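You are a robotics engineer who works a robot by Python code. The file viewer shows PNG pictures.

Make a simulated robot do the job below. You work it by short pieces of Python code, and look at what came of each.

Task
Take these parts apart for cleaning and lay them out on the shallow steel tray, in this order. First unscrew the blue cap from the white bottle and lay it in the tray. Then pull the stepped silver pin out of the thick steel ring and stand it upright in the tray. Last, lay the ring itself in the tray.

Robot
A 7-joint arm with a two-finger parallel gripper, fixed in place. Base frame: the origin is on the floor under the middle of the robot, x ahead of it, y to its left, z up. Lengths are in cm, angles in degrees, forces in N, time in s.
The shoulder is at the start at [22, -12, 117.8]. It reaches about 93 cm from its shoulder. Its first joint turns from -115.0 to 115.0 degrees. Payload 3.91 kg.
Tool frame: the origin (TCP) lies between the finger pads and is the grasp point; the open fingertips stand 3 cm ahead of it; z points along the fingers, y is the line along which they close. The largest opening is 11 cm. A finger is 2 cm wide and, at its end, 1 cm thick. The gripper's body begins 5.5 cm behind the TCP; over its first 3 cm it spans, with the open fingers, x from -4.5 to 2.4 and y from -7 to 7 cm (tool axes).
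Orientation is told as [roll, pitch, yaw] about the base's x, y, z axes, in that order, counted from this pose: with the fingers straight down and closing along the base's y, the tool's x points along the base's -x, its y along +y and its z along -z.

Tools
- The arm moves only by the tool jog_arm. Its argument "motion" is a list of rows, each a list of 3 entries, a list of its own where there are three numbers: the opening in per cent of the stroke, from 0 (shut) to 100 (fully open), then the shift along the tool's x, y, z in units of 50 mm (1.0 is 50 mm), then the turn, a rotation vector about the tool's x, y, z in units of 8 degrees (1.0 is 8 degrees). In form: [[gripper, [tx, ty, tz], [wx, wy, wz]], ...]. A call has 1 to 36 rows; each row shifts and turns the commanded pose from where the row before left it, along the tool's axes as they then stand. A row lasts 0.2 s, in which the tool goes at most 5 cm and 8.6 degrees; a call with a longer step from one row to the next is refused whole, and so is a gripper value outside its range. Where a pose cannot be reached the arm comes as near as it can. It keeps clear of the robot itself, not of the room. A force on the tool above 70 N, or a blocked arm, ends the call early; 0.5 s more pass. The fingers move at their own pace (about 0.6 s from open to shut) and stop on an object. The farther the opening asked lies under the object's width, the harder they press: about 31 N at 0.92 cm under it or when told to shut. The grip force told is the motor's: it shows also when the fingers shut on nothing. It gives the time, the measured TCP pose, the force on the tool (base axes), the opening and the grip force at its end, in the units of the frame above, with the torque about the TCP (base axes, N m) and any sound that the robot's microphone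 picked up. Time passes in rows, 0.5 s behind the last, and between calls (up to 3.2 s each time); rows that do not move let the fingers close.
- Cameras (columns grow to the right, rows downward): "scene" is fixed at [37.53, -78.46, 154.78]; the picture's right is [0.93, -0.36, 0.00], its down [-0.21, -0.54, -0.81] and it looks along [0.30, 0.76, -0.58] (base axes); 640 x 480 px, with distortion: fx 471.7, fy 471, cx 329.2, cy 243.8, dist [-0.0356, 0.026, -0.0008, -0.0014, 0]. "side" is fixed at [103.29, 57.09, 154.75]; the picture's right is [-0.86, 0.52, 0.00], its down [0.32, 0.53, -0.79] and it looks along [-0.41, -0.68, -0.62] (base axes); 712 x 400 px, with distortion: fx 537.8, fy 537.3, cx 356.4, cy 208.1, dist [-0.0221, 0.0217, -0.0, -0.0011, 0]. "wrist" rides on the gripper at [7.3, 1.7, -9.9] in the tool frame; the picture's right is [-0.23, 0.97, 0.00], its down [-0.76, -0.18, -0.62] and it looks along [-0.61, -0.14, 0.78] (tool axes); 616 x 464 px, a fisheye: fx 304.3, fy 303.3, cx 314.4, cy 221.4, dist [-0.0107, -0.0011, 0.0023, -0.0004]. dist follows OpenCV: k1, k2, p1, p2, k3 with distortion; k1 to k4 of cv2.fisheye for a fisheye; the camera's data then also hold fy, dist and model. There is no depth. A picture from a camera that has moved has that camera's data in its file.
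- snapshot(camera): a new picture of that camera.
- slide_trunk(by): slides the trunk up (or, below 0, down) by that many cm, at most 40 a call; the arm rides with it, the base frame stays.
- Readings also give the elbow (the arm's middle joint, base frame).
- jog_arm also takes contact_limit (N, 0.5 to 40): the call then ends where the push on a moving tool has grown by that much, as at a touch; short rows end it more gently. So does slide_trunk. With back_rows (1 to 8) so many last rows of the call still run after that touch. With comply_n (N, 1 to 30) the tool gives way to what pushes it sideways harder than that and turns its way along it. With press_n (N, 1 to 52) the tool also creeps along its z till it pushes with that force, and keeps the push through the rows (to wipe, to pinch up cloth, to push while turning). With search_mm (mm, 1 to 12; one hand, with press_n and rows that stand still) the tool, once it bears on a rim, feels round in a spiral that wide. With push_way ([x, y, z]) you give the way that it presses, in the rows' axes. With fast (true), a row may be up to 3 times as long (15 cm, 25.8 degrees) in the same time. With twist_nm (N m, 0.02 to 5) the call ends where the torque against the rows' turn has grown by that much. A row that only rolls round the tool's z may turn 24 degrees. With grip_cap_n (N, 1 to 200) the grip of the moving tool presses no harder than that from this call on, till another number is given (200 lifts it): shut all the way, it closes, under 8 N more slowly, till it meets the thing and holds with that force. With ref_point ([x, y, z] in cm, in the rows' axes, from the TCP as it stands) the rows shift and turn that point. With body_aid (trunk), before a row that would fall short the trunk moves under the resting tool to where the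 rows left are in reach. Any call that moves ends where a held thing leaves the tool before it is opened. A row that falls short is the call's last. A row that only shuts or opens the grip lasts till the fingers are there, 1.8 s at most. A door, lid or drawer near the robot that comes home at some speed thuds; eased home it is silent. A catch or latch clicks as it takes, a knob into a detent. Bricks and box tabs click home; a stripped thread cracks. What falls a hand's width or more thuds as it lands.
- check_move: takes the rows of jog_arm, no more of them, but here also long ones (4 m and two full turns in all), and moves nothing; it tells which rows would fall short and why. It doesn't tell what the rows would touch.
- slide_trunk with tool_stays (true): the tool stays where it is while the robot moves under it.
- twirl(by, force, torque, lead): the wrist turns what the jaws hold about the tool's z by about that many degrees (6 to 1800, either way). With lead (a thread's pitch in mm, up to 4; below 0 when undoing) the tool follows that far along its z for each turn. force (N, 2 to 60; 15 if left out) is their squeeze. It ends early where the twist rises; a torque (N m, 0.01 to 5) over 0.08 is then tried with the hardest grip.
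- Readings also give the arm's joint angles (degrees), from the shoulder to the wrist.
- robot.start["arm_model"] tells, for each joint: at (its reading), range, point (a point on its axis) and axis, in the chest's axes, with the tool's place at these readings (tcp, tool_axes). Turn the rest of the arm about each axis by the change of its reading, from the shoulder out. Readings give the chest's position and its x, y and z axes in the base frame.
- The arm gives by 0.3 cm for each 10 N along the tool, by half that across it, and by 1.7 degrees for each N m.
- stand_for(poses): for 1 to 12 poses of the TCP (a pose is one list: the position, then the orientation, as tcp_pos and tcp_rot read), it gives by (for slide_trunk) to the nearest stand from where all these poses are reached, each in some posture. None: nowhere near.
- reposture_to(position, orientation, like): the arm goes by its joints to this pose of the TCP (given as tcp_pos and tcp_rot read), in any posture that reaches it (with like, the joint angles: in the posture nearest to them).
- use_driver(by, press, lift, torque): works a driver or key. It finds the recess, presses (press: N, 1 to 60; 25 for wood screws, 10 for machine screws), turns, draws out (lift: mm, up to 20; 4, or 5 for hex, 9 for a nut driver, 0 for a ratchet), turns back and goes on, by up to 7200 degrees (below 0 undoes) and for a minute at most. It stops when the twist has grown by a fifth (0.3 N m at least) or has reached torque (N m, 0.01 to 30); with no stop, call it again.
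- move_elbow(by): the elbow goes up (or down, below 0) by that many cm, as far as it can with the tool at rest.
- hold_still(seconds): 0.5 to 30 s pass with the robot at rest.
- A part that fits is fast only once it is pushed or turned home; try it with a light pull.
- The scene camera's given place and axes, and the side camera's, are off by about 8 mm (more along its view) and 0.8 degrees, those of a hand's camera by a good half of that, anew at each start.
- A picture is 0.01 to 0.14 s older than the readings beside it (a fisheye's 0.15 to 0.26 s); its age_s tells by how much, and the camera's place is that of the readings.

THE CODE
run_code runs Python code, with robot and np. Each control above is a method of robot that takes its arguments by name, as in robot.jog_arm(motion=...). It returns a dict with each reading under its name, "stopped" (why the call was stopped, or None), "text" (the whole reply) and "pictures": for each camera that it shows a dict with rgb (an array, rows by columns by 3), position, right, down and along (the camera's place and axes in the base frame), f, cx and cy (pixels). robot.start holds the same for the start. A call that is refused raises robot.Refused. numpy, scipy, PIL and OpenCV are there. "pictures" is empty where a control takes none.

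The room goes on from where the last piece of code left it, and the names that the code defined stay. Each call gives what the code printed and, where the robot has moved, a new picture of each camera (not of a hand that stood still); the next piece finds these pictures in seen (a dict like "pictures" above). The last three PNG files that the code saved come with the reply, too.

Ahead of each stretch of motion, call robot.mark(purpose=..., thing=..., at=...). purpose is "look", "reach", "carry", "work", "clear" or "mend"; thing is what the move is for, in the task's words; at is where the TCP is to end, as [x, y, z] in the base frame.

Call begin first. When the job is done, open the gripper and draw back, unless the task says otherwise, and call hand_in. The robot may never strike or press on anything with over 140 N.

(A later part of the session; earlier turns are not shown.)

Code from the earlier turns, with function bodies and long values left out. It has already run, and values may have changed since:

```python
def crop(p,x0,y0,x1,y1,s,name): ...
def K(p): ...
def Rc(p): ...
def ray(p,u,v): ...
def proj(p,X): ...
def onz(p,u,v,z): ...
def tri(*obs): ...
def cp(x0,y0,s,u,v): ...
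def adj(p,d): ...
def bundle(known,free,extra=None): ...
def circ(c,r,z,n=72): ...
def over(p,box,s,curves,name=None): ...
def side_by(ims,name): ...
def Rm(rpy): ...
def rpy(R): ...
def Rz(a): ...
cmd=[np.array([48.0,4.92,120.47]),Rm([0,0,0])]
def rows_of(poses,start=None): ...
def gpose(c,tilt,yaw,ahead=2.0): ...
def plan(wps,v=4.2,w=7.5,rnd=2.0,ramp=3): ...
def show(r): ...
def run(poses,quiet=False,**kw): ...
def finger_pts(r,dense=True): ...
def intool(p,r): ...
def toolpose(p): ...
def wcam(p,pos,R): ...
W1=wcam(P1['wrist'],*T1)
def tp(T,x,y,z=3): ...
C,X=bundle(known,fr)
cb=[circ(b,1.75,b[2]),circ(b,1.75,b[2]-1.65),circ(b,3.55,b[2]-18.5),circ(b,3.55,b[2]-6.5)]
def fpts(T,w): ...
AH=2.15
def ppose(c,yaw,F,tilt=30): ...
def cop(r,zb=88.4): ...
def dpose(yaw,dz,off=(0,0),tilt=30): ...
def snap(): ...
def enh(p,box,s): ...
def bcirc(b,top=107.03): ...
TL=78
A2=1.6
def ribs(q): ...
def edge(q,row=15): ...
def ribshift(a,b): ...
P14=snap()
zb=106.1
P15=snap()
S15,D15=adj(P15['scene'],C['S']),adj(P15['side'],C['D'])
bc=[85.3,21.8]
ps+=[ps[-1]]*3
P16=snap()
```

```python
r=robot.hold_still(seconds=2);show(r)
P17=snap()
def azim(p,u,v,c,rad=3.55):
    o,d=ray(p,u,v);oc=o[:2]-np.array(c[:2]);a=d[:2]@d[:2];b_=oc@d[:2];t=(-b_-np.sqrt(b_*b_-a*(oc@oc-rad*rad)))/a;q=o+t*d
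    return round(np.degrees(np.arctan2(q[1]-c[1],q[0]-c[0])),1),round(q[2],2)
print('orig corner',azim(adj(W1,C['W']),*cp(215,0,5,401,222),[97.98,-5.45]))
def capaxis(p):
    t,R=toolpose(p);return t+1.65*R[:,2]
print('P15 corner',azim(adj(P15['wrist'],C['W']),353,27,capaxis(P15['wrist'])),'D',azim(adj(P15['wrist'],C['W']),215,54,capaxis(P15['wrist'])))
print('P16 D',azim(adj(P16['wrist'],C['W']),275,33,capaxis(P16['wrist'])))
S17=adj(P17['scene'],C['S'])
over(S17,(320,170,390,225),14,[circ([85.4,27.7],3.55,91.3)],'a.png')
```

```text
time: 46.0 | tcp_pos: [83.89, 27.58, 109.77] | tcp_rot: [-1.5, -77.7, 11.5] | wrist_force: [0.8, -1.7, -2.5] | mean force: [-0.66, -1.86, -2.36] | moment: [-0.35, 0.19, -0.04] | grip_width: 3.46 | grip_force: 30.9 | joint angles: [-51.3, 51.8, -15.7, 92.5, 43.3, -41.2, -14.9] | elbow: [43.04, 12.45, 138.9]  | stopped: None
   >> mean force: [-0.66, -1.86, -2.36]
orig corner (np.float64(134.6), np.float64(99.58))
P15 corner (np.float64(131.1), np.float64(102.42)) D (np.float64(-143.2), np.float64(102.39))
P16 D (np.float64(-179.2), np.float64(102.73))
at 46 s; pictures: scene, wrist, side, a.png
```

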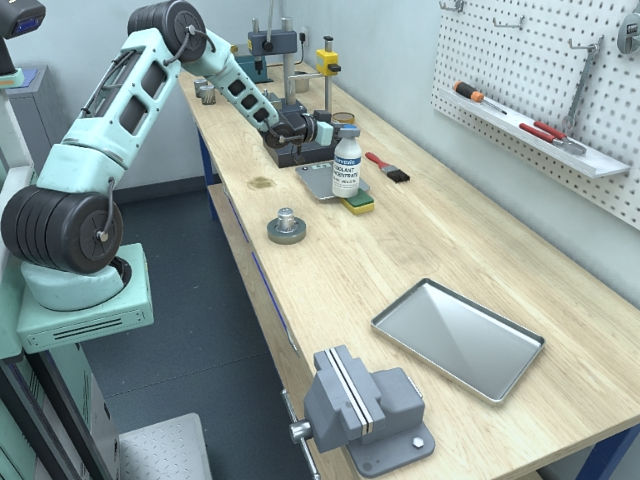

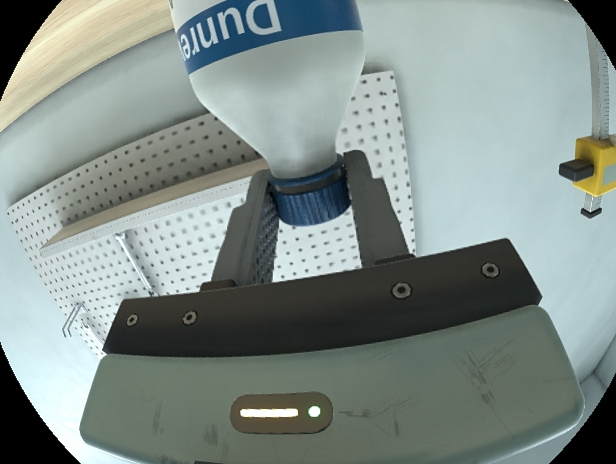

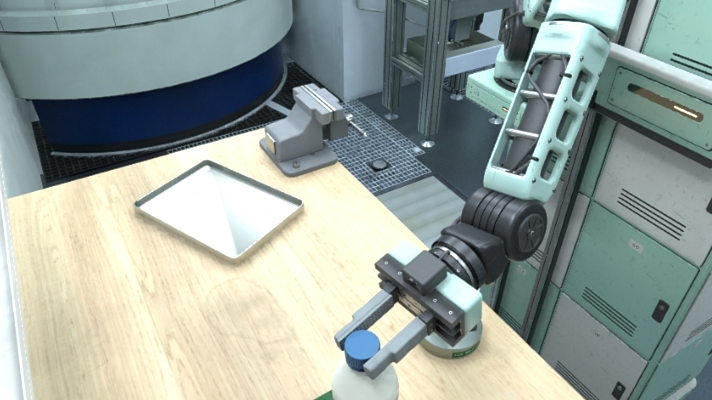

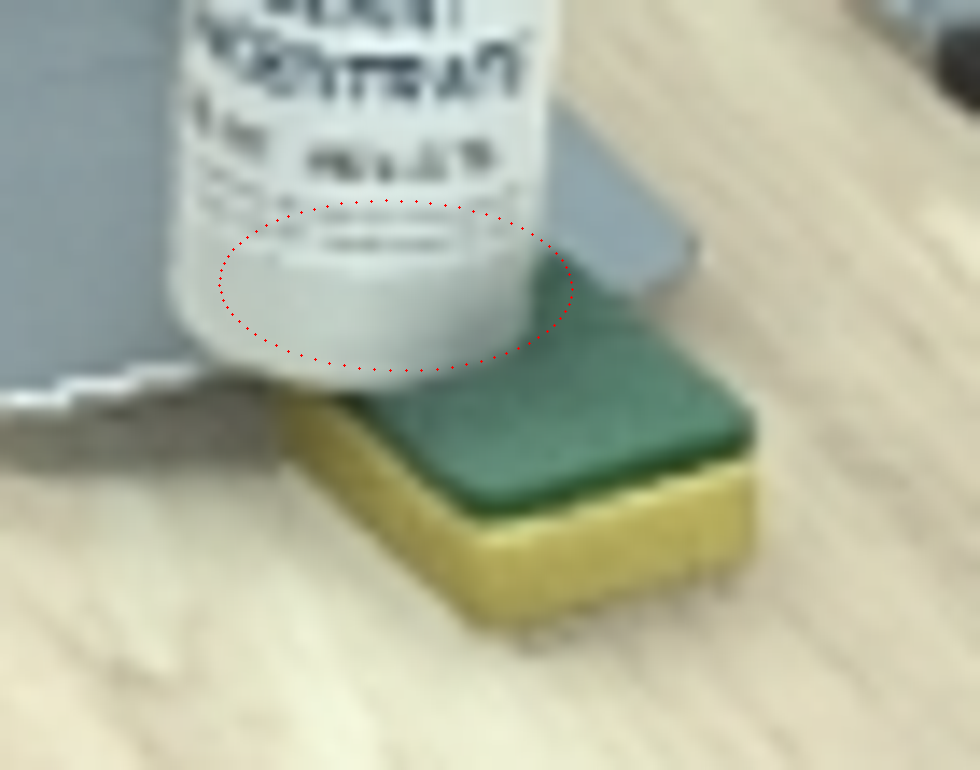

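```python
robot.mark(purpose='mend',thing='white bottle',at=[float(v) for v in gpose([87.8,25.5,zb+2.9],TL,68,A2)[0]])
ps=[]
for s in (0.04,.12,.24,.37,.5,.63,.76,.88,.96,1):
    a=np.radians(32+58*s); hk=np.array([88.2-0.4*s,29.3-0.7*min(1,2*s)])
    c=hk-3.15*np.array([np.cos(a),np.sin(a)])
    ps.append((0,*gpose([c[0],c[1],zb+3.3],TL,10+58*s,A2)))
ps+=[(0,*gpose([c[0],c[1],zb+h],TL,68,A2)) for h in(3.1,2.9,2.9,2.9,2.9,2.9)]
print(c,robot.check_move(motion=rows_of(ps))['text'])
r=run(ps)
P18=snap();S18,D18=adj(P18['scene'],C['S']),adj(P18['side'],C['D'])
cc=[circ(c,3.55,90.9),circ(c,3.55,102.9),circ(c,1.75,109.5)]
side_by([over(S18,(310,115,400,230),8,cc),over(D18,(270,300,400,400),6,cc)],'a.png')
```

```text
[87.8  25.45] every row is in reach
time: 49.3 | tcp_pos: [86.9, 23.98, 109.57] | tcp_rot: [-0.2, -78.1, 68.0] | wrist_force: [-0.9, -1.2, 1.1] | mean force: [-0.05, -1.29, 0.11] | moment: [-0.21, -0.05, 0.0] | grip_width: 3.46 | grip_force: 30.7 | joint angles: [-16.0, 56.2, 1.7, 80.2, -68.8, -53.9, 40.2] | elbow: [54.36, -2.73, 135.85] | joints allow a turn about the tool's z of: [130.0, -280.0]  | stopped: None
   >> mean force: [-0.05, -1.29, 0.11]
   >> joints allow a turn about the tool's z of: [130.0, -280.0]
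   cmd [ 87.21  24.   109.33] [  0. -78.  68.]
at 49 s; pictures: scene, wrist, side, a.png
```

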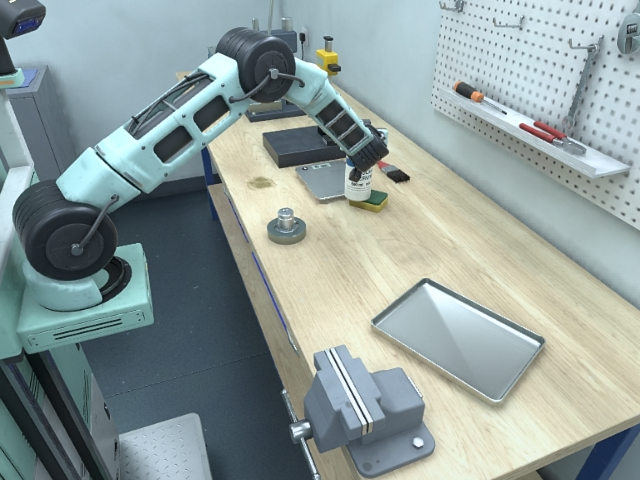

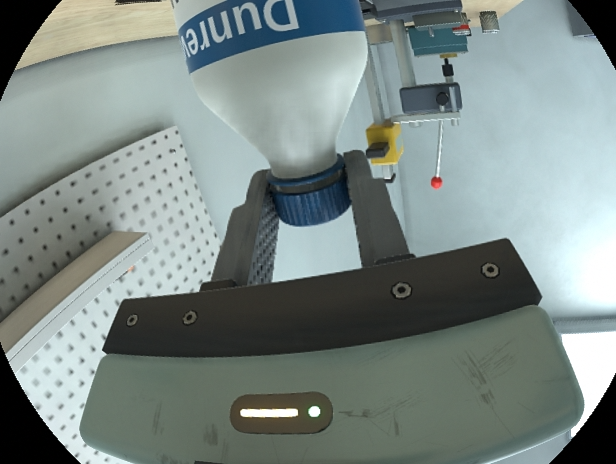

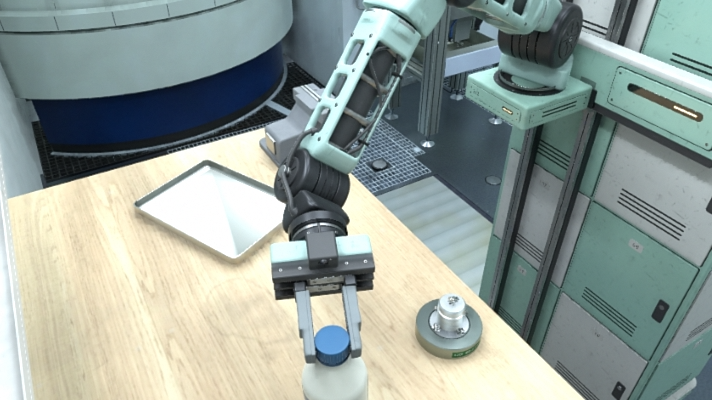

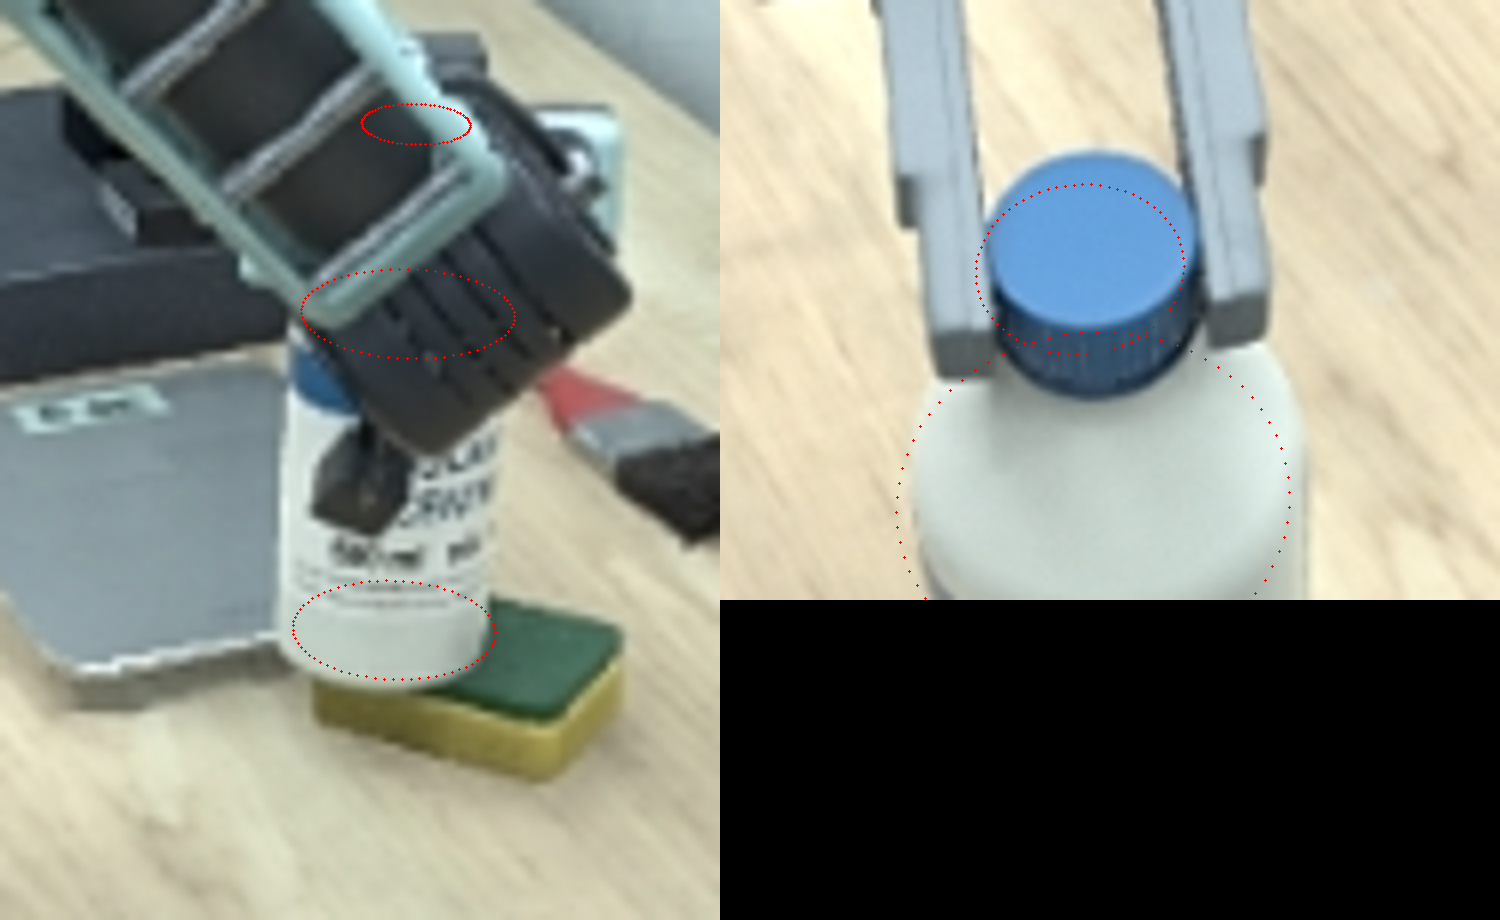

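```python
a_=[onz(S18,*cp(310,115,8,*q),90.7).round(1) for q in ((550,712),(628,630),(495,597))];b_=[onz(S18,*cp(310,115,8,*q),88.0).round(1) for q in ((548,785),(625,705),(312,720))]
print(a_,b_)
def rect(c,ang,z,L=9.5,Wd=6.5):
    u=np.array([np.cos(np.radians(ang)),np.sin(np.radians(ang))]);v=np.array([-u[1],u[0]])
    q=[np.r_[np.array(c)+a*L/2*u+b*Wd/2*v,z] for a,b in((1,1),(1,-1),(-1,-1),(-1,1),(1,1))]
    return np.concatenate([np.linspace(q[i],q[i+1],14) for i in range(4)])
over(S18,(330,170,400,225),14,[circ([87.0,25.0],3.5,90.8),rect([88.5,24.1],136,90.7)],'a.png')
```

```text
[array([90.5, 18.6, 90.7]), array([95.7, 22.8, 90.7]), array([92.3, 26.7, 90.7])] [array([90.5, 18.3, 88. ]), array([95.5, 22.2, 88. ]), array([84.7, 25.2, 88. ])]
at 49 s; pictures: a.png
```

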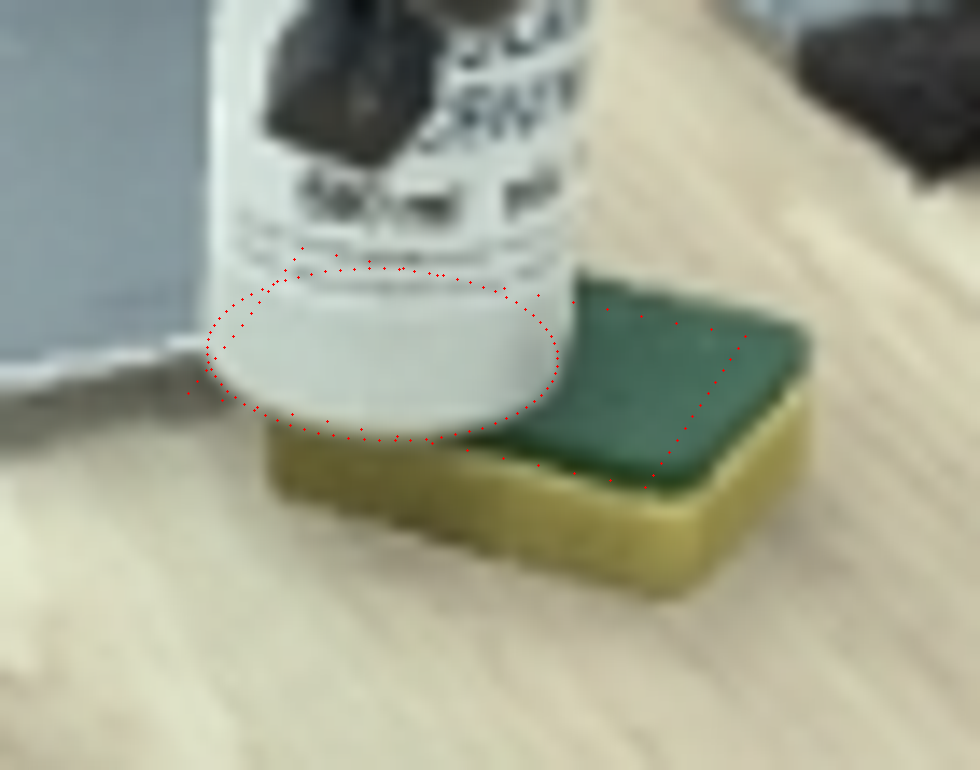

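```python
print('D',azim(adj(P18['wrist'],C['W']),300,25,capaxis(P18['wrist'])))
ps=[(0,*gpose([x,y,zb+h],TL,yw,A2)) for x,y,h,yw in ((87.8,25.4,3.3,68.5),(87.7,25.4,3.7,71),(87.5,25.6,3.8,75),(87.3,26.0,3.8,79),(87.2,26.4,3.8,82),(87.2,26.7,3.7,83),(87.2,26.8,3.6,83))]
ps+=[ps[-1]]*3
print(robot.check_move(motion=rows_of(ps))['text'])
r=run(ps)
P19=snap();S19,D19=adj(P19['scene'],C['S']),adj(P19['side'],C['D'])
c=[86.7,26.4];cc=[circ(c,3.55,91.4),circ(c,3.55,103.5),circ(c,1.75,110.2)]
side_by([over(S19,(310,145,400,230),9,cc),over(D19,(270,300,400,400),5,cc)],'a.png')
```

```text
D (np.float64(-135.8), np.float64(102.38))
every row is in reach
time: 51.4 | tcp_pos: [86.66, 25.24, 110.22] | tcp_rot: [0.7, -78.0, 82.1] | wrist_force: [0.6, -0.9, -3.9] | mean force: [0.3, -1.26, -3.46] | moment: [-0.26, 0.03, 0.0] | grip_width: 3.46 | grip_force: 31.3 | joint angles: [-15.8, 61.8, -0.2, 66.1, -85.5, -64.8, 53.6] | elbow: [56.25, -2.54, 132.43] | joints allow a turn about the tool's z of: [110.0, -230.0]  | stopped: None
   >> mean force: [0.3, -1.26, -3.46]
   >> joints allow a turn about the tool's z of: [110.0, -230.0]
   cmd [ 87.01  25.25 110.03] [  0. -78.  83.]
at 51 s; pictures: scene, wrist, side, a.png
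```

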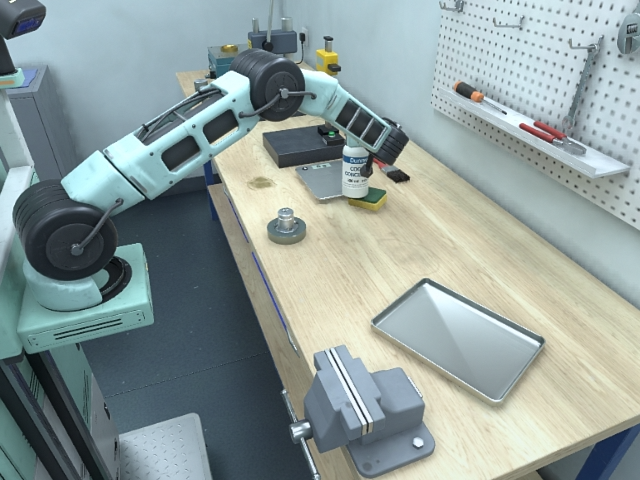

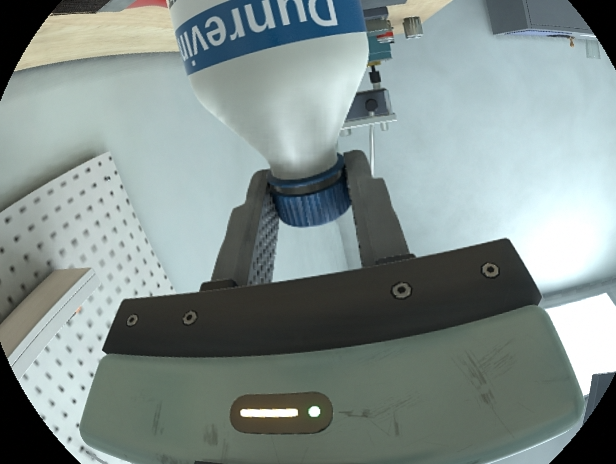

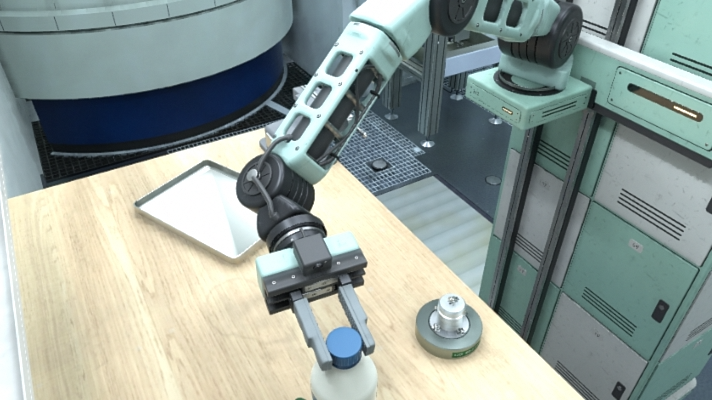

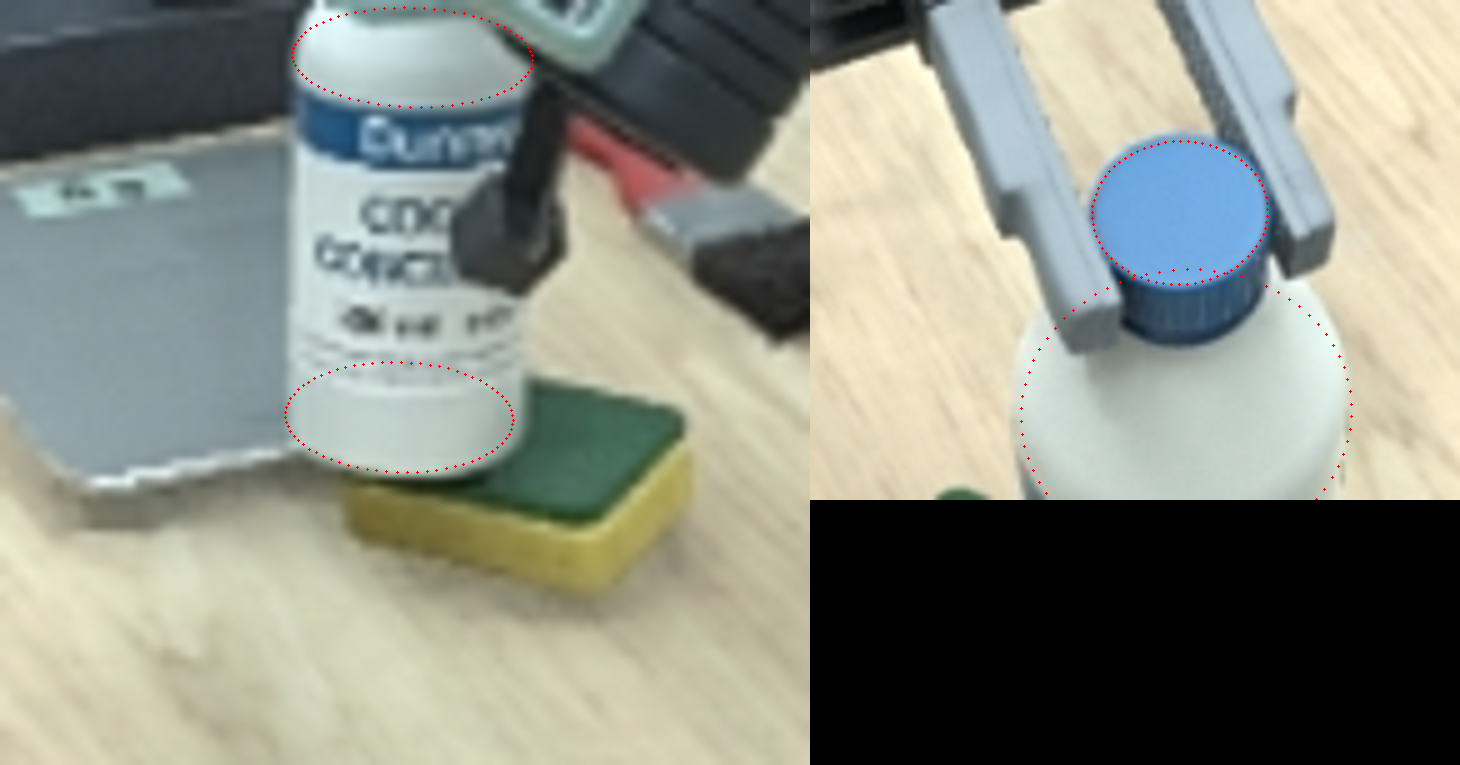

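```python
print('D',azim(adj(P19['wrist'],C['W']),339,24,capaxis(P19['wrist'])), azim(adj(P14['wrist'],C['W']),213,55,capaxis(P14['wrist'])),azim(adj(P17['wrist'],C['W']),281,31,capaxis(P17['wrist'])))
print('P17',[onz(S17,*cp(320,170,14,*q),90.8).round(1) for q in ((478,510),(765,420))],[onz(S17,*cp(320,170,14,*q),88.1).round(1) for q in ((490,640),(762,560),(280,445))])
print('P19',tri((S19,*cp(310,145,9,680,415)),(D19,*cp(270,300,5,960-810,492))),[onz(S19,*cp(310,145,9,*q),91.4).round(1) for q in ((580,520),(690,415))],[onz(S19,*cp(310,145,9,*q),88.2).round(1) for q in ((345,535),)])
def sim(dirs,yaw):
    h=np.array([89.35,28.4]);t=h+8.8*np.array([np.cos(np.radians(-83)),np.sin(np.radians(-83))])
    for d,s in dirs:
        for i in range(int(s*20)):
            h=h+0.05*np.array([np.cos(np.radians(d)),np.sin(np.radians(d))]);t=h+(t-h)/np.linalg.norm(t-h)*8.8
    ax=(np.degrees(np.arctan2(*(t-h)[::-1]))-150)%360; a=np.radians(42+yaw-83)
    B=h-3.3*np.array([np.cos(a),np.sin(a)]); Sc=h-3.76*np.array([np.cos(np.radians(ax-28.6)),np.sin(np.radians(ax-28.6))])
    w=B-21.6*np.array([np.cos(np.radians(yaw)),np.sin(np.radians(yaw))])
    return B.round(1),ax.round(),(B-Sc).round(2),np.linalg.norm(w-[22,-12]).round(1)
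for dirs in ([(-30,2),(0,6)],[(-30,2),(0,4),(20,3)],[(-50,4),(0,4),(10,3)],[(-60,6),(10,4),(0,3)],[(-60,6),(10,4),(0,5)]):
    for yaw in (80,72,65): print(dirs,yaw,sim(dirs,yaw))
```

```text
D (np.float64(-146.4), np.float64(103.13)) (np.float64(-162.1), np.float64(104.24)) (np.float64(177.6), np.float64(102.71))
P17 [array([83.7, 19.7, 90.8]), array([90.4, 20.8, 90.8])] [array([83.8, 19.2, 88.1]), array([90.1, 20.1, 88.1]), array([82.9, 27.7, 88.1])]
P19 (array([91.06, 19.38, 94.16]), [1.47, 1.47]) [array([89.2, 18.6, 91.4]), array([95.2, 23.2, 91.4])] [array([84.5, 25.3, 88.2])]
[(-30, 2), (0, 6)] 80 (array([94.5, 25.3]), np.float64(80.0), array([-0.24,  0.88]), np.float64(70.6))
[(-30, 2), (0, 6)] 72 (array([94.3, 25.7]), np.float64(80.0), array([-0.51,  1.26]), np.float64(67.8))
[(-30, 2), (0, 6)] 65 (array([94.1, 26.1]), np.float64(80.0), array([-0.69,  1.61]), np.float64(65.6))
[(-30, 2), (0, 4), (20, 3)] 80 (array([95.3, 26.3]), np.float64(80.0), array([-0.22,  0.86]), np.float64(71.7))
[(-30, 2), (0, 4), (20, 3)] 72 (array([95.1, 26.7]), np.float64(80.0), array([-0.48,  1.24]), np.float64(68.8))
[(-30, 2), (0, 4), (20, 3)] 65 (array([94.9, 27.1]), np.float64(80.0), array([-0.67,  1.59]), np.float64(66.7))
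[(-50, 4), (0, 4), (10, 3)] 80 (array([96.3, 23.8]), np.float64(74.0), array([0.09, 0.58]), np.float64(72.0))
[(-50, 4), (0, 4), (10, 3)] 72 (array([96. , 24.2]), np.float64(74.0), array([-0.17,  0.96]), np.float64(69.2))
[(-50, 4), (0, 4), (10, 3)] 65 (array([95.9, 24.5]), np.float64(74.0), array([-0.36,  1.32]), np.float64(66.9))
[(-60, 6), (10, 4), (0, 3)] 80 (array([96.7, 21.8]), np.float64(71.0), array([0.23, 0.44]), np.float64(72.1))
[(-60, 6), (10, 4), (0, 3)] 72 (array([96.5, 22.2]), np.float64(71.0), array([-0.03,  0.82]), np.float64(69.1))
[(-60, 6), (10, 4), (0, 3)] 65 (array([96.3, 22.6]), np.float64(71.0), array([-0.22,  1.17]), np.float64(66.8))
[(-60, 6), (10, 4), (0, 5)] 80 (array([98.7, 21.8]), np.float64(63.0), array([0.54, 0.04]), np.float64(74.0))
[(-60, 6), (10, 4), (0, 5)] 72 (array([98.5, 22.2]), np.float64(63.0), array([0.28, 0.42]), np.float64(71.1))
[(-60, 6), (10, 4), (0, 5)] 65 (array([98.3, 22.6]), np.float64(63.0), array([0.09, 0.77]), np.float64(68.8))
at 51 s; pictures: none, as the robot has not moved
```

```python
print(sim([(-45,5),(0,7.5)],72))
robot.mark(purpose='mend',thing='white bottle',at=[float(v) for v in gpose([97.9,23.4,zb+3.0],TL,72,A2)[0]])
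ps=plan([(0,*gpose([90.6,23.2,zb+4.0],TL,78,A2)),(0,*gpose([96.5,23.35,zb+4.1],TL,73,A2)),(0,*gpose([97.9,23.4,zb+3.7],TL,72,A2))],v=1.7,rnd=1.5,ramp=2)
print(len(ps),robot.check_move(motion=rows_of(ps))['text'])
r=run(ps+[ps[-1]]*2)
P20=snap();S20,D20=adj(P20['scene'],C['S']),adj(P20['side'],C['D'])
c=[97.6,23.2];cc=[circ(c,3.55,91.6),circ(c,3.55,103.7),circ(c,1.75,110.3)]
side_by([over(S20,(340,135,440,230),9,cc),over(D20,(150,300,300,400),4,cc)],'a.png')
```

```text
(array([97.6, 23.2]), np.float64(65.0), array([0.21, 0.52]), np.float64(70.4))
10 every row is in reach
time: 53.9 | tcp_pos: [97.09, 21.92, 110.34] | tcp_rot: [1.1, -77.9, 71.2] | wrist_force: [0.7, 0.0, -4.1] | mean force: [0.34, 0.04, -3.65] | moment: [0.02, -0.02, 0.01] | grip_width: 3.46 | grip_force: 31.8 | joint angles: [-13.6, 74.5, -4.4, 38.4, -86.3, -59.3, 70.7] | elbow: [58.76, -3.37, 124.37] | joints allow a turn about the tool's z of: [100.0, -240.0]  | stopped: None
   >> mean force: [0.34, 0.04, -3.65]
   >> joints allow a turn about the tool's z of: [100.0, -240.0]
   cmd [ 97.42  21.91 110.13] [ -0. -78.  72.]
at 54 s; pictures: scene, wrist, side, a.png
```

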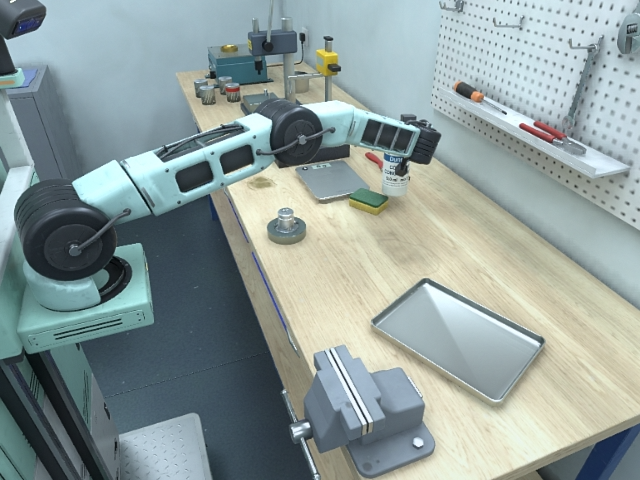

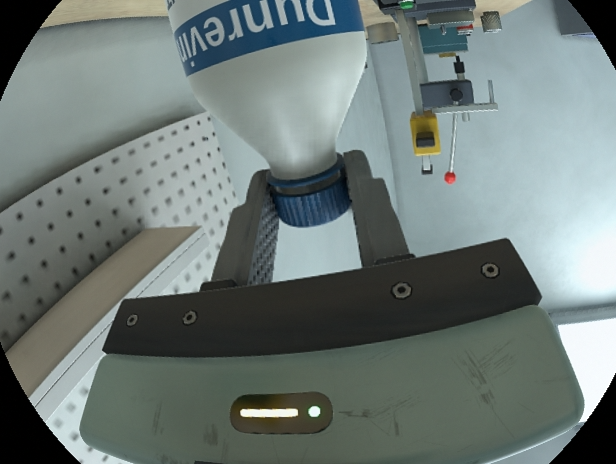

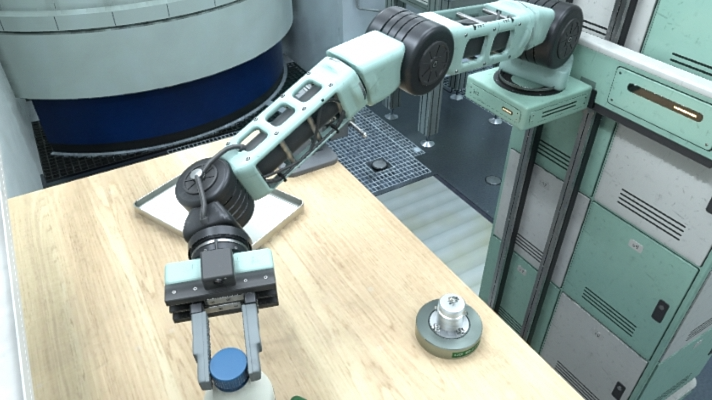

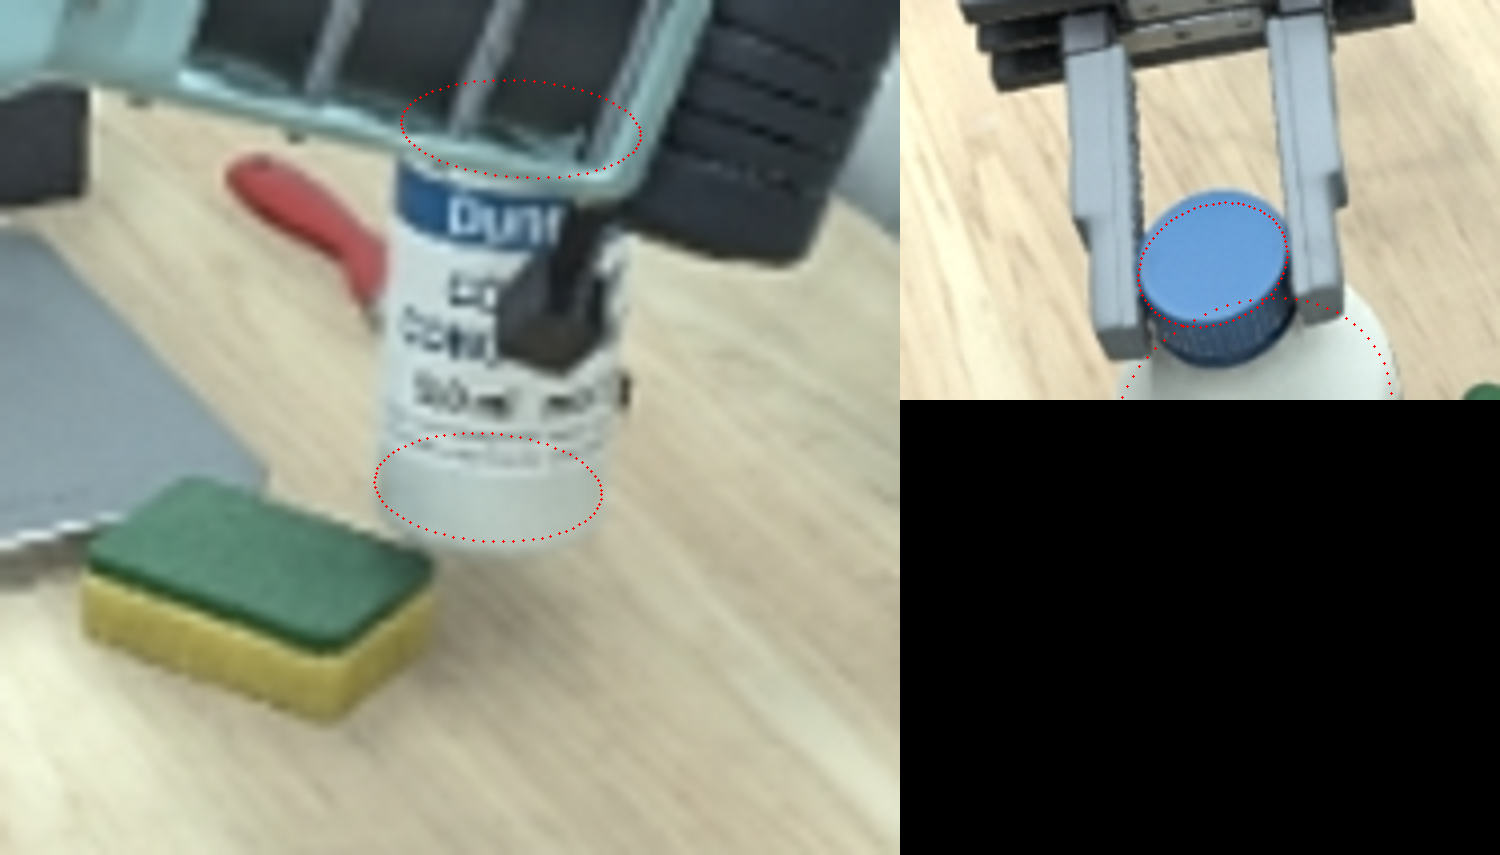

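```python
c3=np.array([98.15,-5.4,106.1])
robot.mark(purpose='carry',thing='white bottle',at=[float(v) for v in gpose(c3,TL,69,A2)[0]])
ps=plan([(0,*gpose([98.6,20,zb+4.8],TL,71,A2)),(0,*gpose(c3+[0,1,4.2],TL,69,A2)),(0,*gpose(c3+[0,0,0.7],TL,69,A2))],v=2.6,rnd=1.3,ramp=3)
ps+=[(0,*gpose(c3+[0,0,h],TL,69,A2)) for h in(.35,.05,-.15,-.15,-.15,-.15)]
print(len(ps),robot.check_move(motion=rows_of(ps))['text'])
r=run(ps)
P21=snap()
side_by([over(adj(P21['scene'],C['S']),(425,150,485,270),8,cb),over(adj(P21['side'],C['D']),(125,190,215,345),6,cb)],'a.png')
```

```text
22 every row is in reach
time: 58.4 | tcp_pos: [97.45, -6.9, 106.77] | tcp_rot: [-2.0, -78.5, 70.8] | wrist_force: [-0.5, -2.1, 6.5] | mean force: [-0.15, -0.94, 6.53] | moment: [0.02, -0.01, 0.02] | grip_width: 3.46 | grip_force: 31.3 | joint angles: [8.1, 75.3, -9.1, 43.8, -87.4, -79.2, 62.3] | elbow: [59.54, -17.85, 124.02] | joints allow a turn about the tool's z of: [110.0, -230.0]  | stopped: None
   >> mean force: [-0.15, -0.94, 6.53]
   >> joints allow a turn about the tool's z of: [110.0, -230.0]
   cmd [ 97.59  -6.86 106.28] [  0. -78.  69.]
at 58 s; pictures: scene, wrist, side, a.png
```

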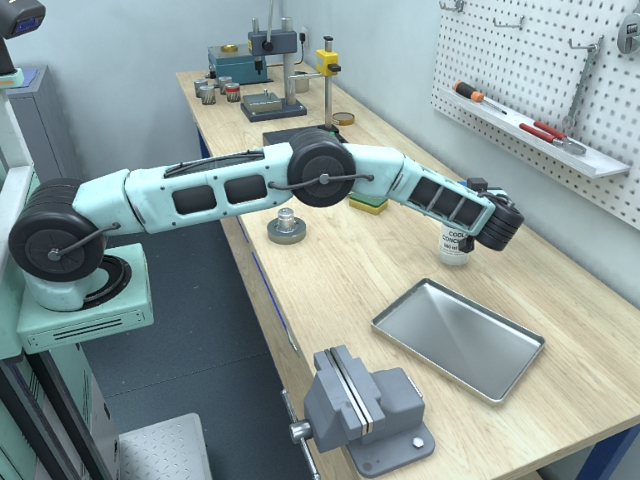

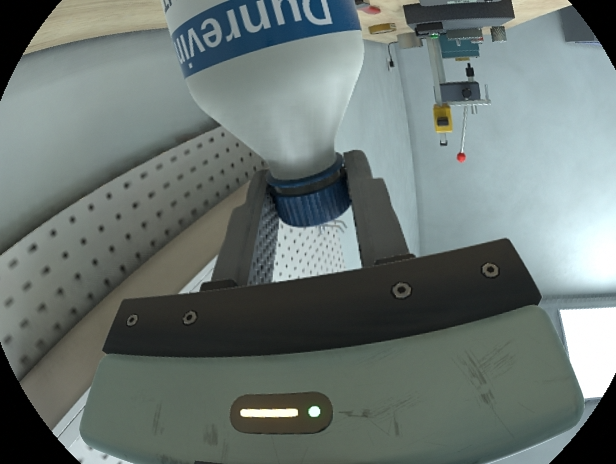

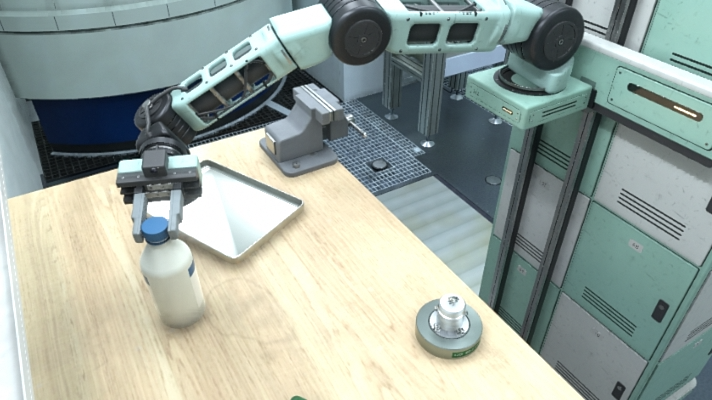

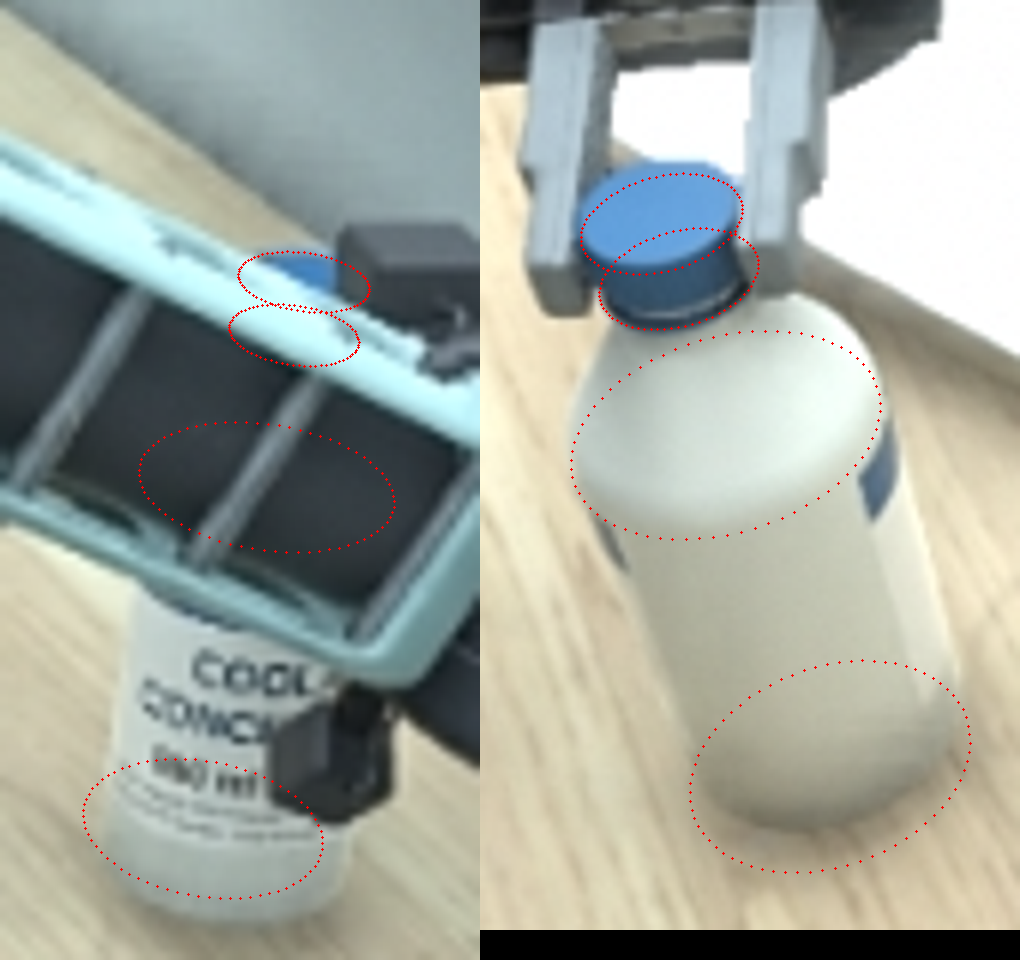

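```python
S21,D21=adj(P21['scene'],C['S']),adj(P21['side'],C['D'])
b0=np.array([97.98,-5.45,88.5]);us=proj(S21,b0)[0]+np.array([24,17])/8;ud=proj(D21,b0)[0]+np.array([-4,-43])/6
print(onz(S21,*us,88.5),onz(D21,*ud,88.5))
c4=np.array([98.25,-6.8,106.1])
robot.mark(purpose='carry',thing='white bottle',at=[float(v) for v in gpose(c4,81,69,A2)[0]])
ps=[(0,*gpose(c3+(c4-c3)*s+[0,0,h],TL+3*s,69,A2)) for s,h in((.2,-.15),(.5,-.15),(.8,-.1),(1,0),(1,0),(1,0))]
r=run(ps)
P22=snap();cb2=bcirc([98.1,-6.85])
side_by([over(adj(P22['scene'],C['S']),(425,150,485,275),7,cb2),over(adj(P22['side'],C['D']),(125,190,215,345),6,cb2)],'a.png')
ps=[(58,*cmd)]
for s in (.02,.06,.12,.18,.24,.3,.36,.42,.48,.54,.6,.66,.72,.78,.84,.9,.95,.98,1):
    t=np.interp(s,[0,.5,.8,1],[81,53,33,30]);y=69-121*s
    ps.append((58,*gpose(c4+[-.05,0,.3+.4*np.sin(np.pi*s)],t,y,np.interp(t,[30,81],[AH,A2]))))
print(robot.check_move(motion=rows_of(ps))['text'])
```

```text
[98.19017713 -6.43375749 88.5       ] [97.6432086  -6.95254842 88.5       ]
time: 59.8 | tcp_pos: [97.21, -8.27, 106.68] | tcp_rot: [2.8, -81.5, 66.2] | wrist_force: [-2.3, 0.7, 3.4] | mean force: [-0.79, 0.93, 2.67] | moment: [0.32, 0.19, 0.06] | grip_width: 3.46 | grip_force: 30.8 | joint angles: [9.9, 77.5, -8.0, 40.8, -86.5, -81.5, 63.2] | elbow: [59.44, -19.17, 122.66] | joints allow a turn about the tool's z of: [110.0, -230.0]  | stopped: None
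   >> mean force: [-0.79, 0.93, 2.67]
   >> joints allow a turn about the tool's z of: [110.0, -230.0]
   cmd [ 97.68  -8.28 106.35] [ -0. -81.  69.]
every row is in reach
at 60 s; pictures: scene, wrist, side, a.png
```

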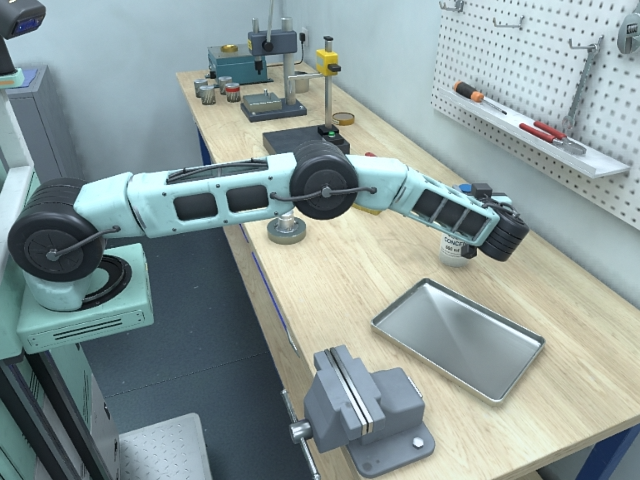

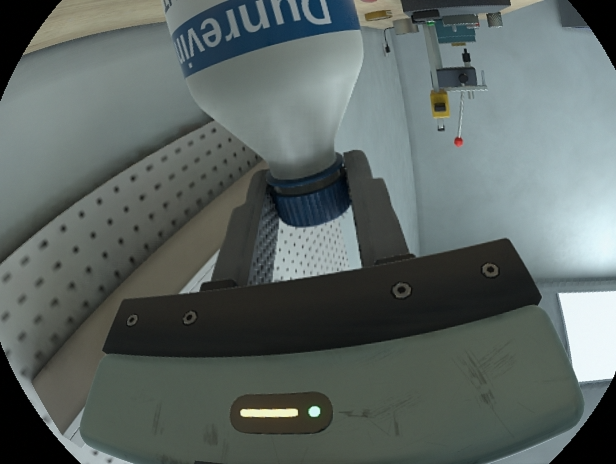

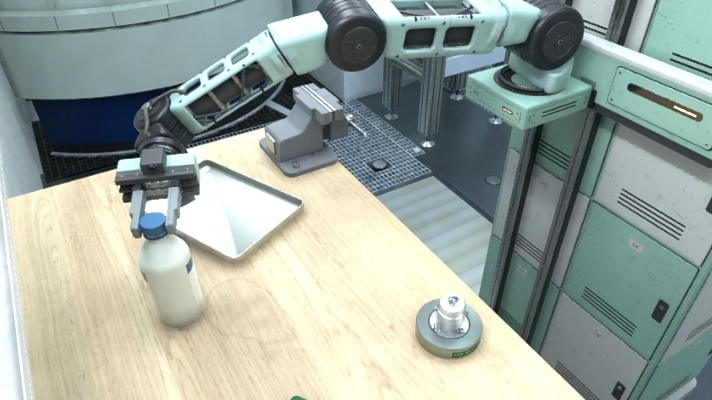

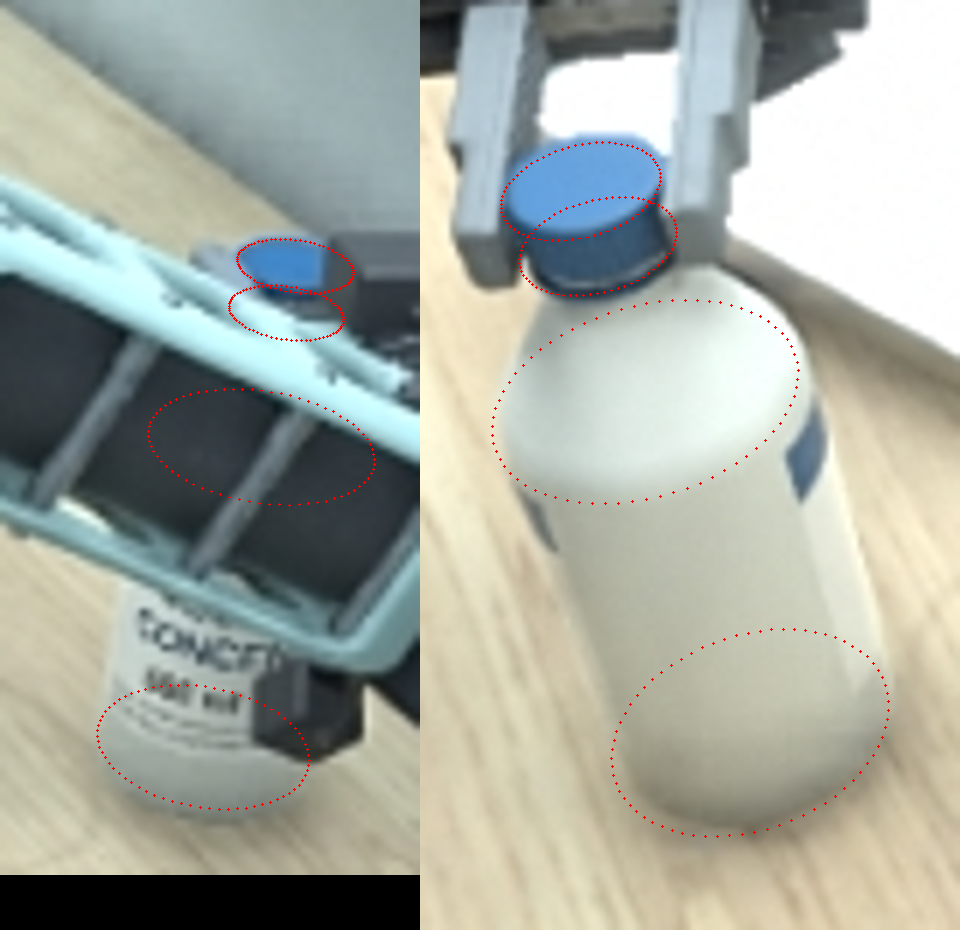

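```python
capc=np.array([98.0,-6.9,106.3])
robot.mark(purpose='reach',thing='blue cap',at=[float(v) for v in gpose(capc,30,-52,AH)[0]])
ps=[(58,*cmd)]
for s in (.02,.06,.12,.18,.24,.3,.36,.42,.48,.54,.6,.66,.72,.78,.84,.9,.95,.98,1):
    t=np.interp(s,[0,.5,.8,1],[81,53,33,30]);y=69-121*s
    ps.append((58,*gpose(c4+(capc-c4)*min(1,4*s)+[0,0,.4*np.sin(np.pi*s)],t,y,np.interp(t,[30,81],[AH,A2]))))
r=run(ps)
P23=snap();cb2=bcirc([97.9,-6.9],107.1);T23=(cmd[0].copy(),cmd[1].copy())
print(toolpose(P23['wrist'])[0])
f=fpts(T23,r['grip_width']/2)
side_by([over(adj(P23['scene'],C['S']),(425,150,485,275),7,cb2+f),over(adj(P23['side'],C['D']),(125,190,215,345),6,cb2+f)],'a.png')
over(adj(wcam(P23['wrist'],*T23),C['W']),(215,0,415,230),5,cb2+f,'c.png')
```

```text
time: 65.5 | tcp_pos: [97.02, -6.03, 108.27] | tcp_rot: [0.2, -30.1, -52.0] | wrist_force: [0.5, -0.5, -0.2] | moment: [0.0, 0.02, 0.01] | grip_width: 6.38 | grip_force: 0.0 | joint angles: [-9.7, 65.2, 6.5, 38.4, -36.1, 66.2, 75.7] | elbow: [57.66, -5.54, 130.67] | joints allow a turn about the tool's z of: [100.0, -250.0]  | stopped: None
   >> joints allow a turn about the tool's z of: [100.0, -250.0]
   cmd [ 97.34  -6.05 108.16] [  0. -30. -52.]
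[ 97.08359551  -5.79881038 108.26148348]
at 65 s; pictures: scene, wrist, side, a.png, c.png
```

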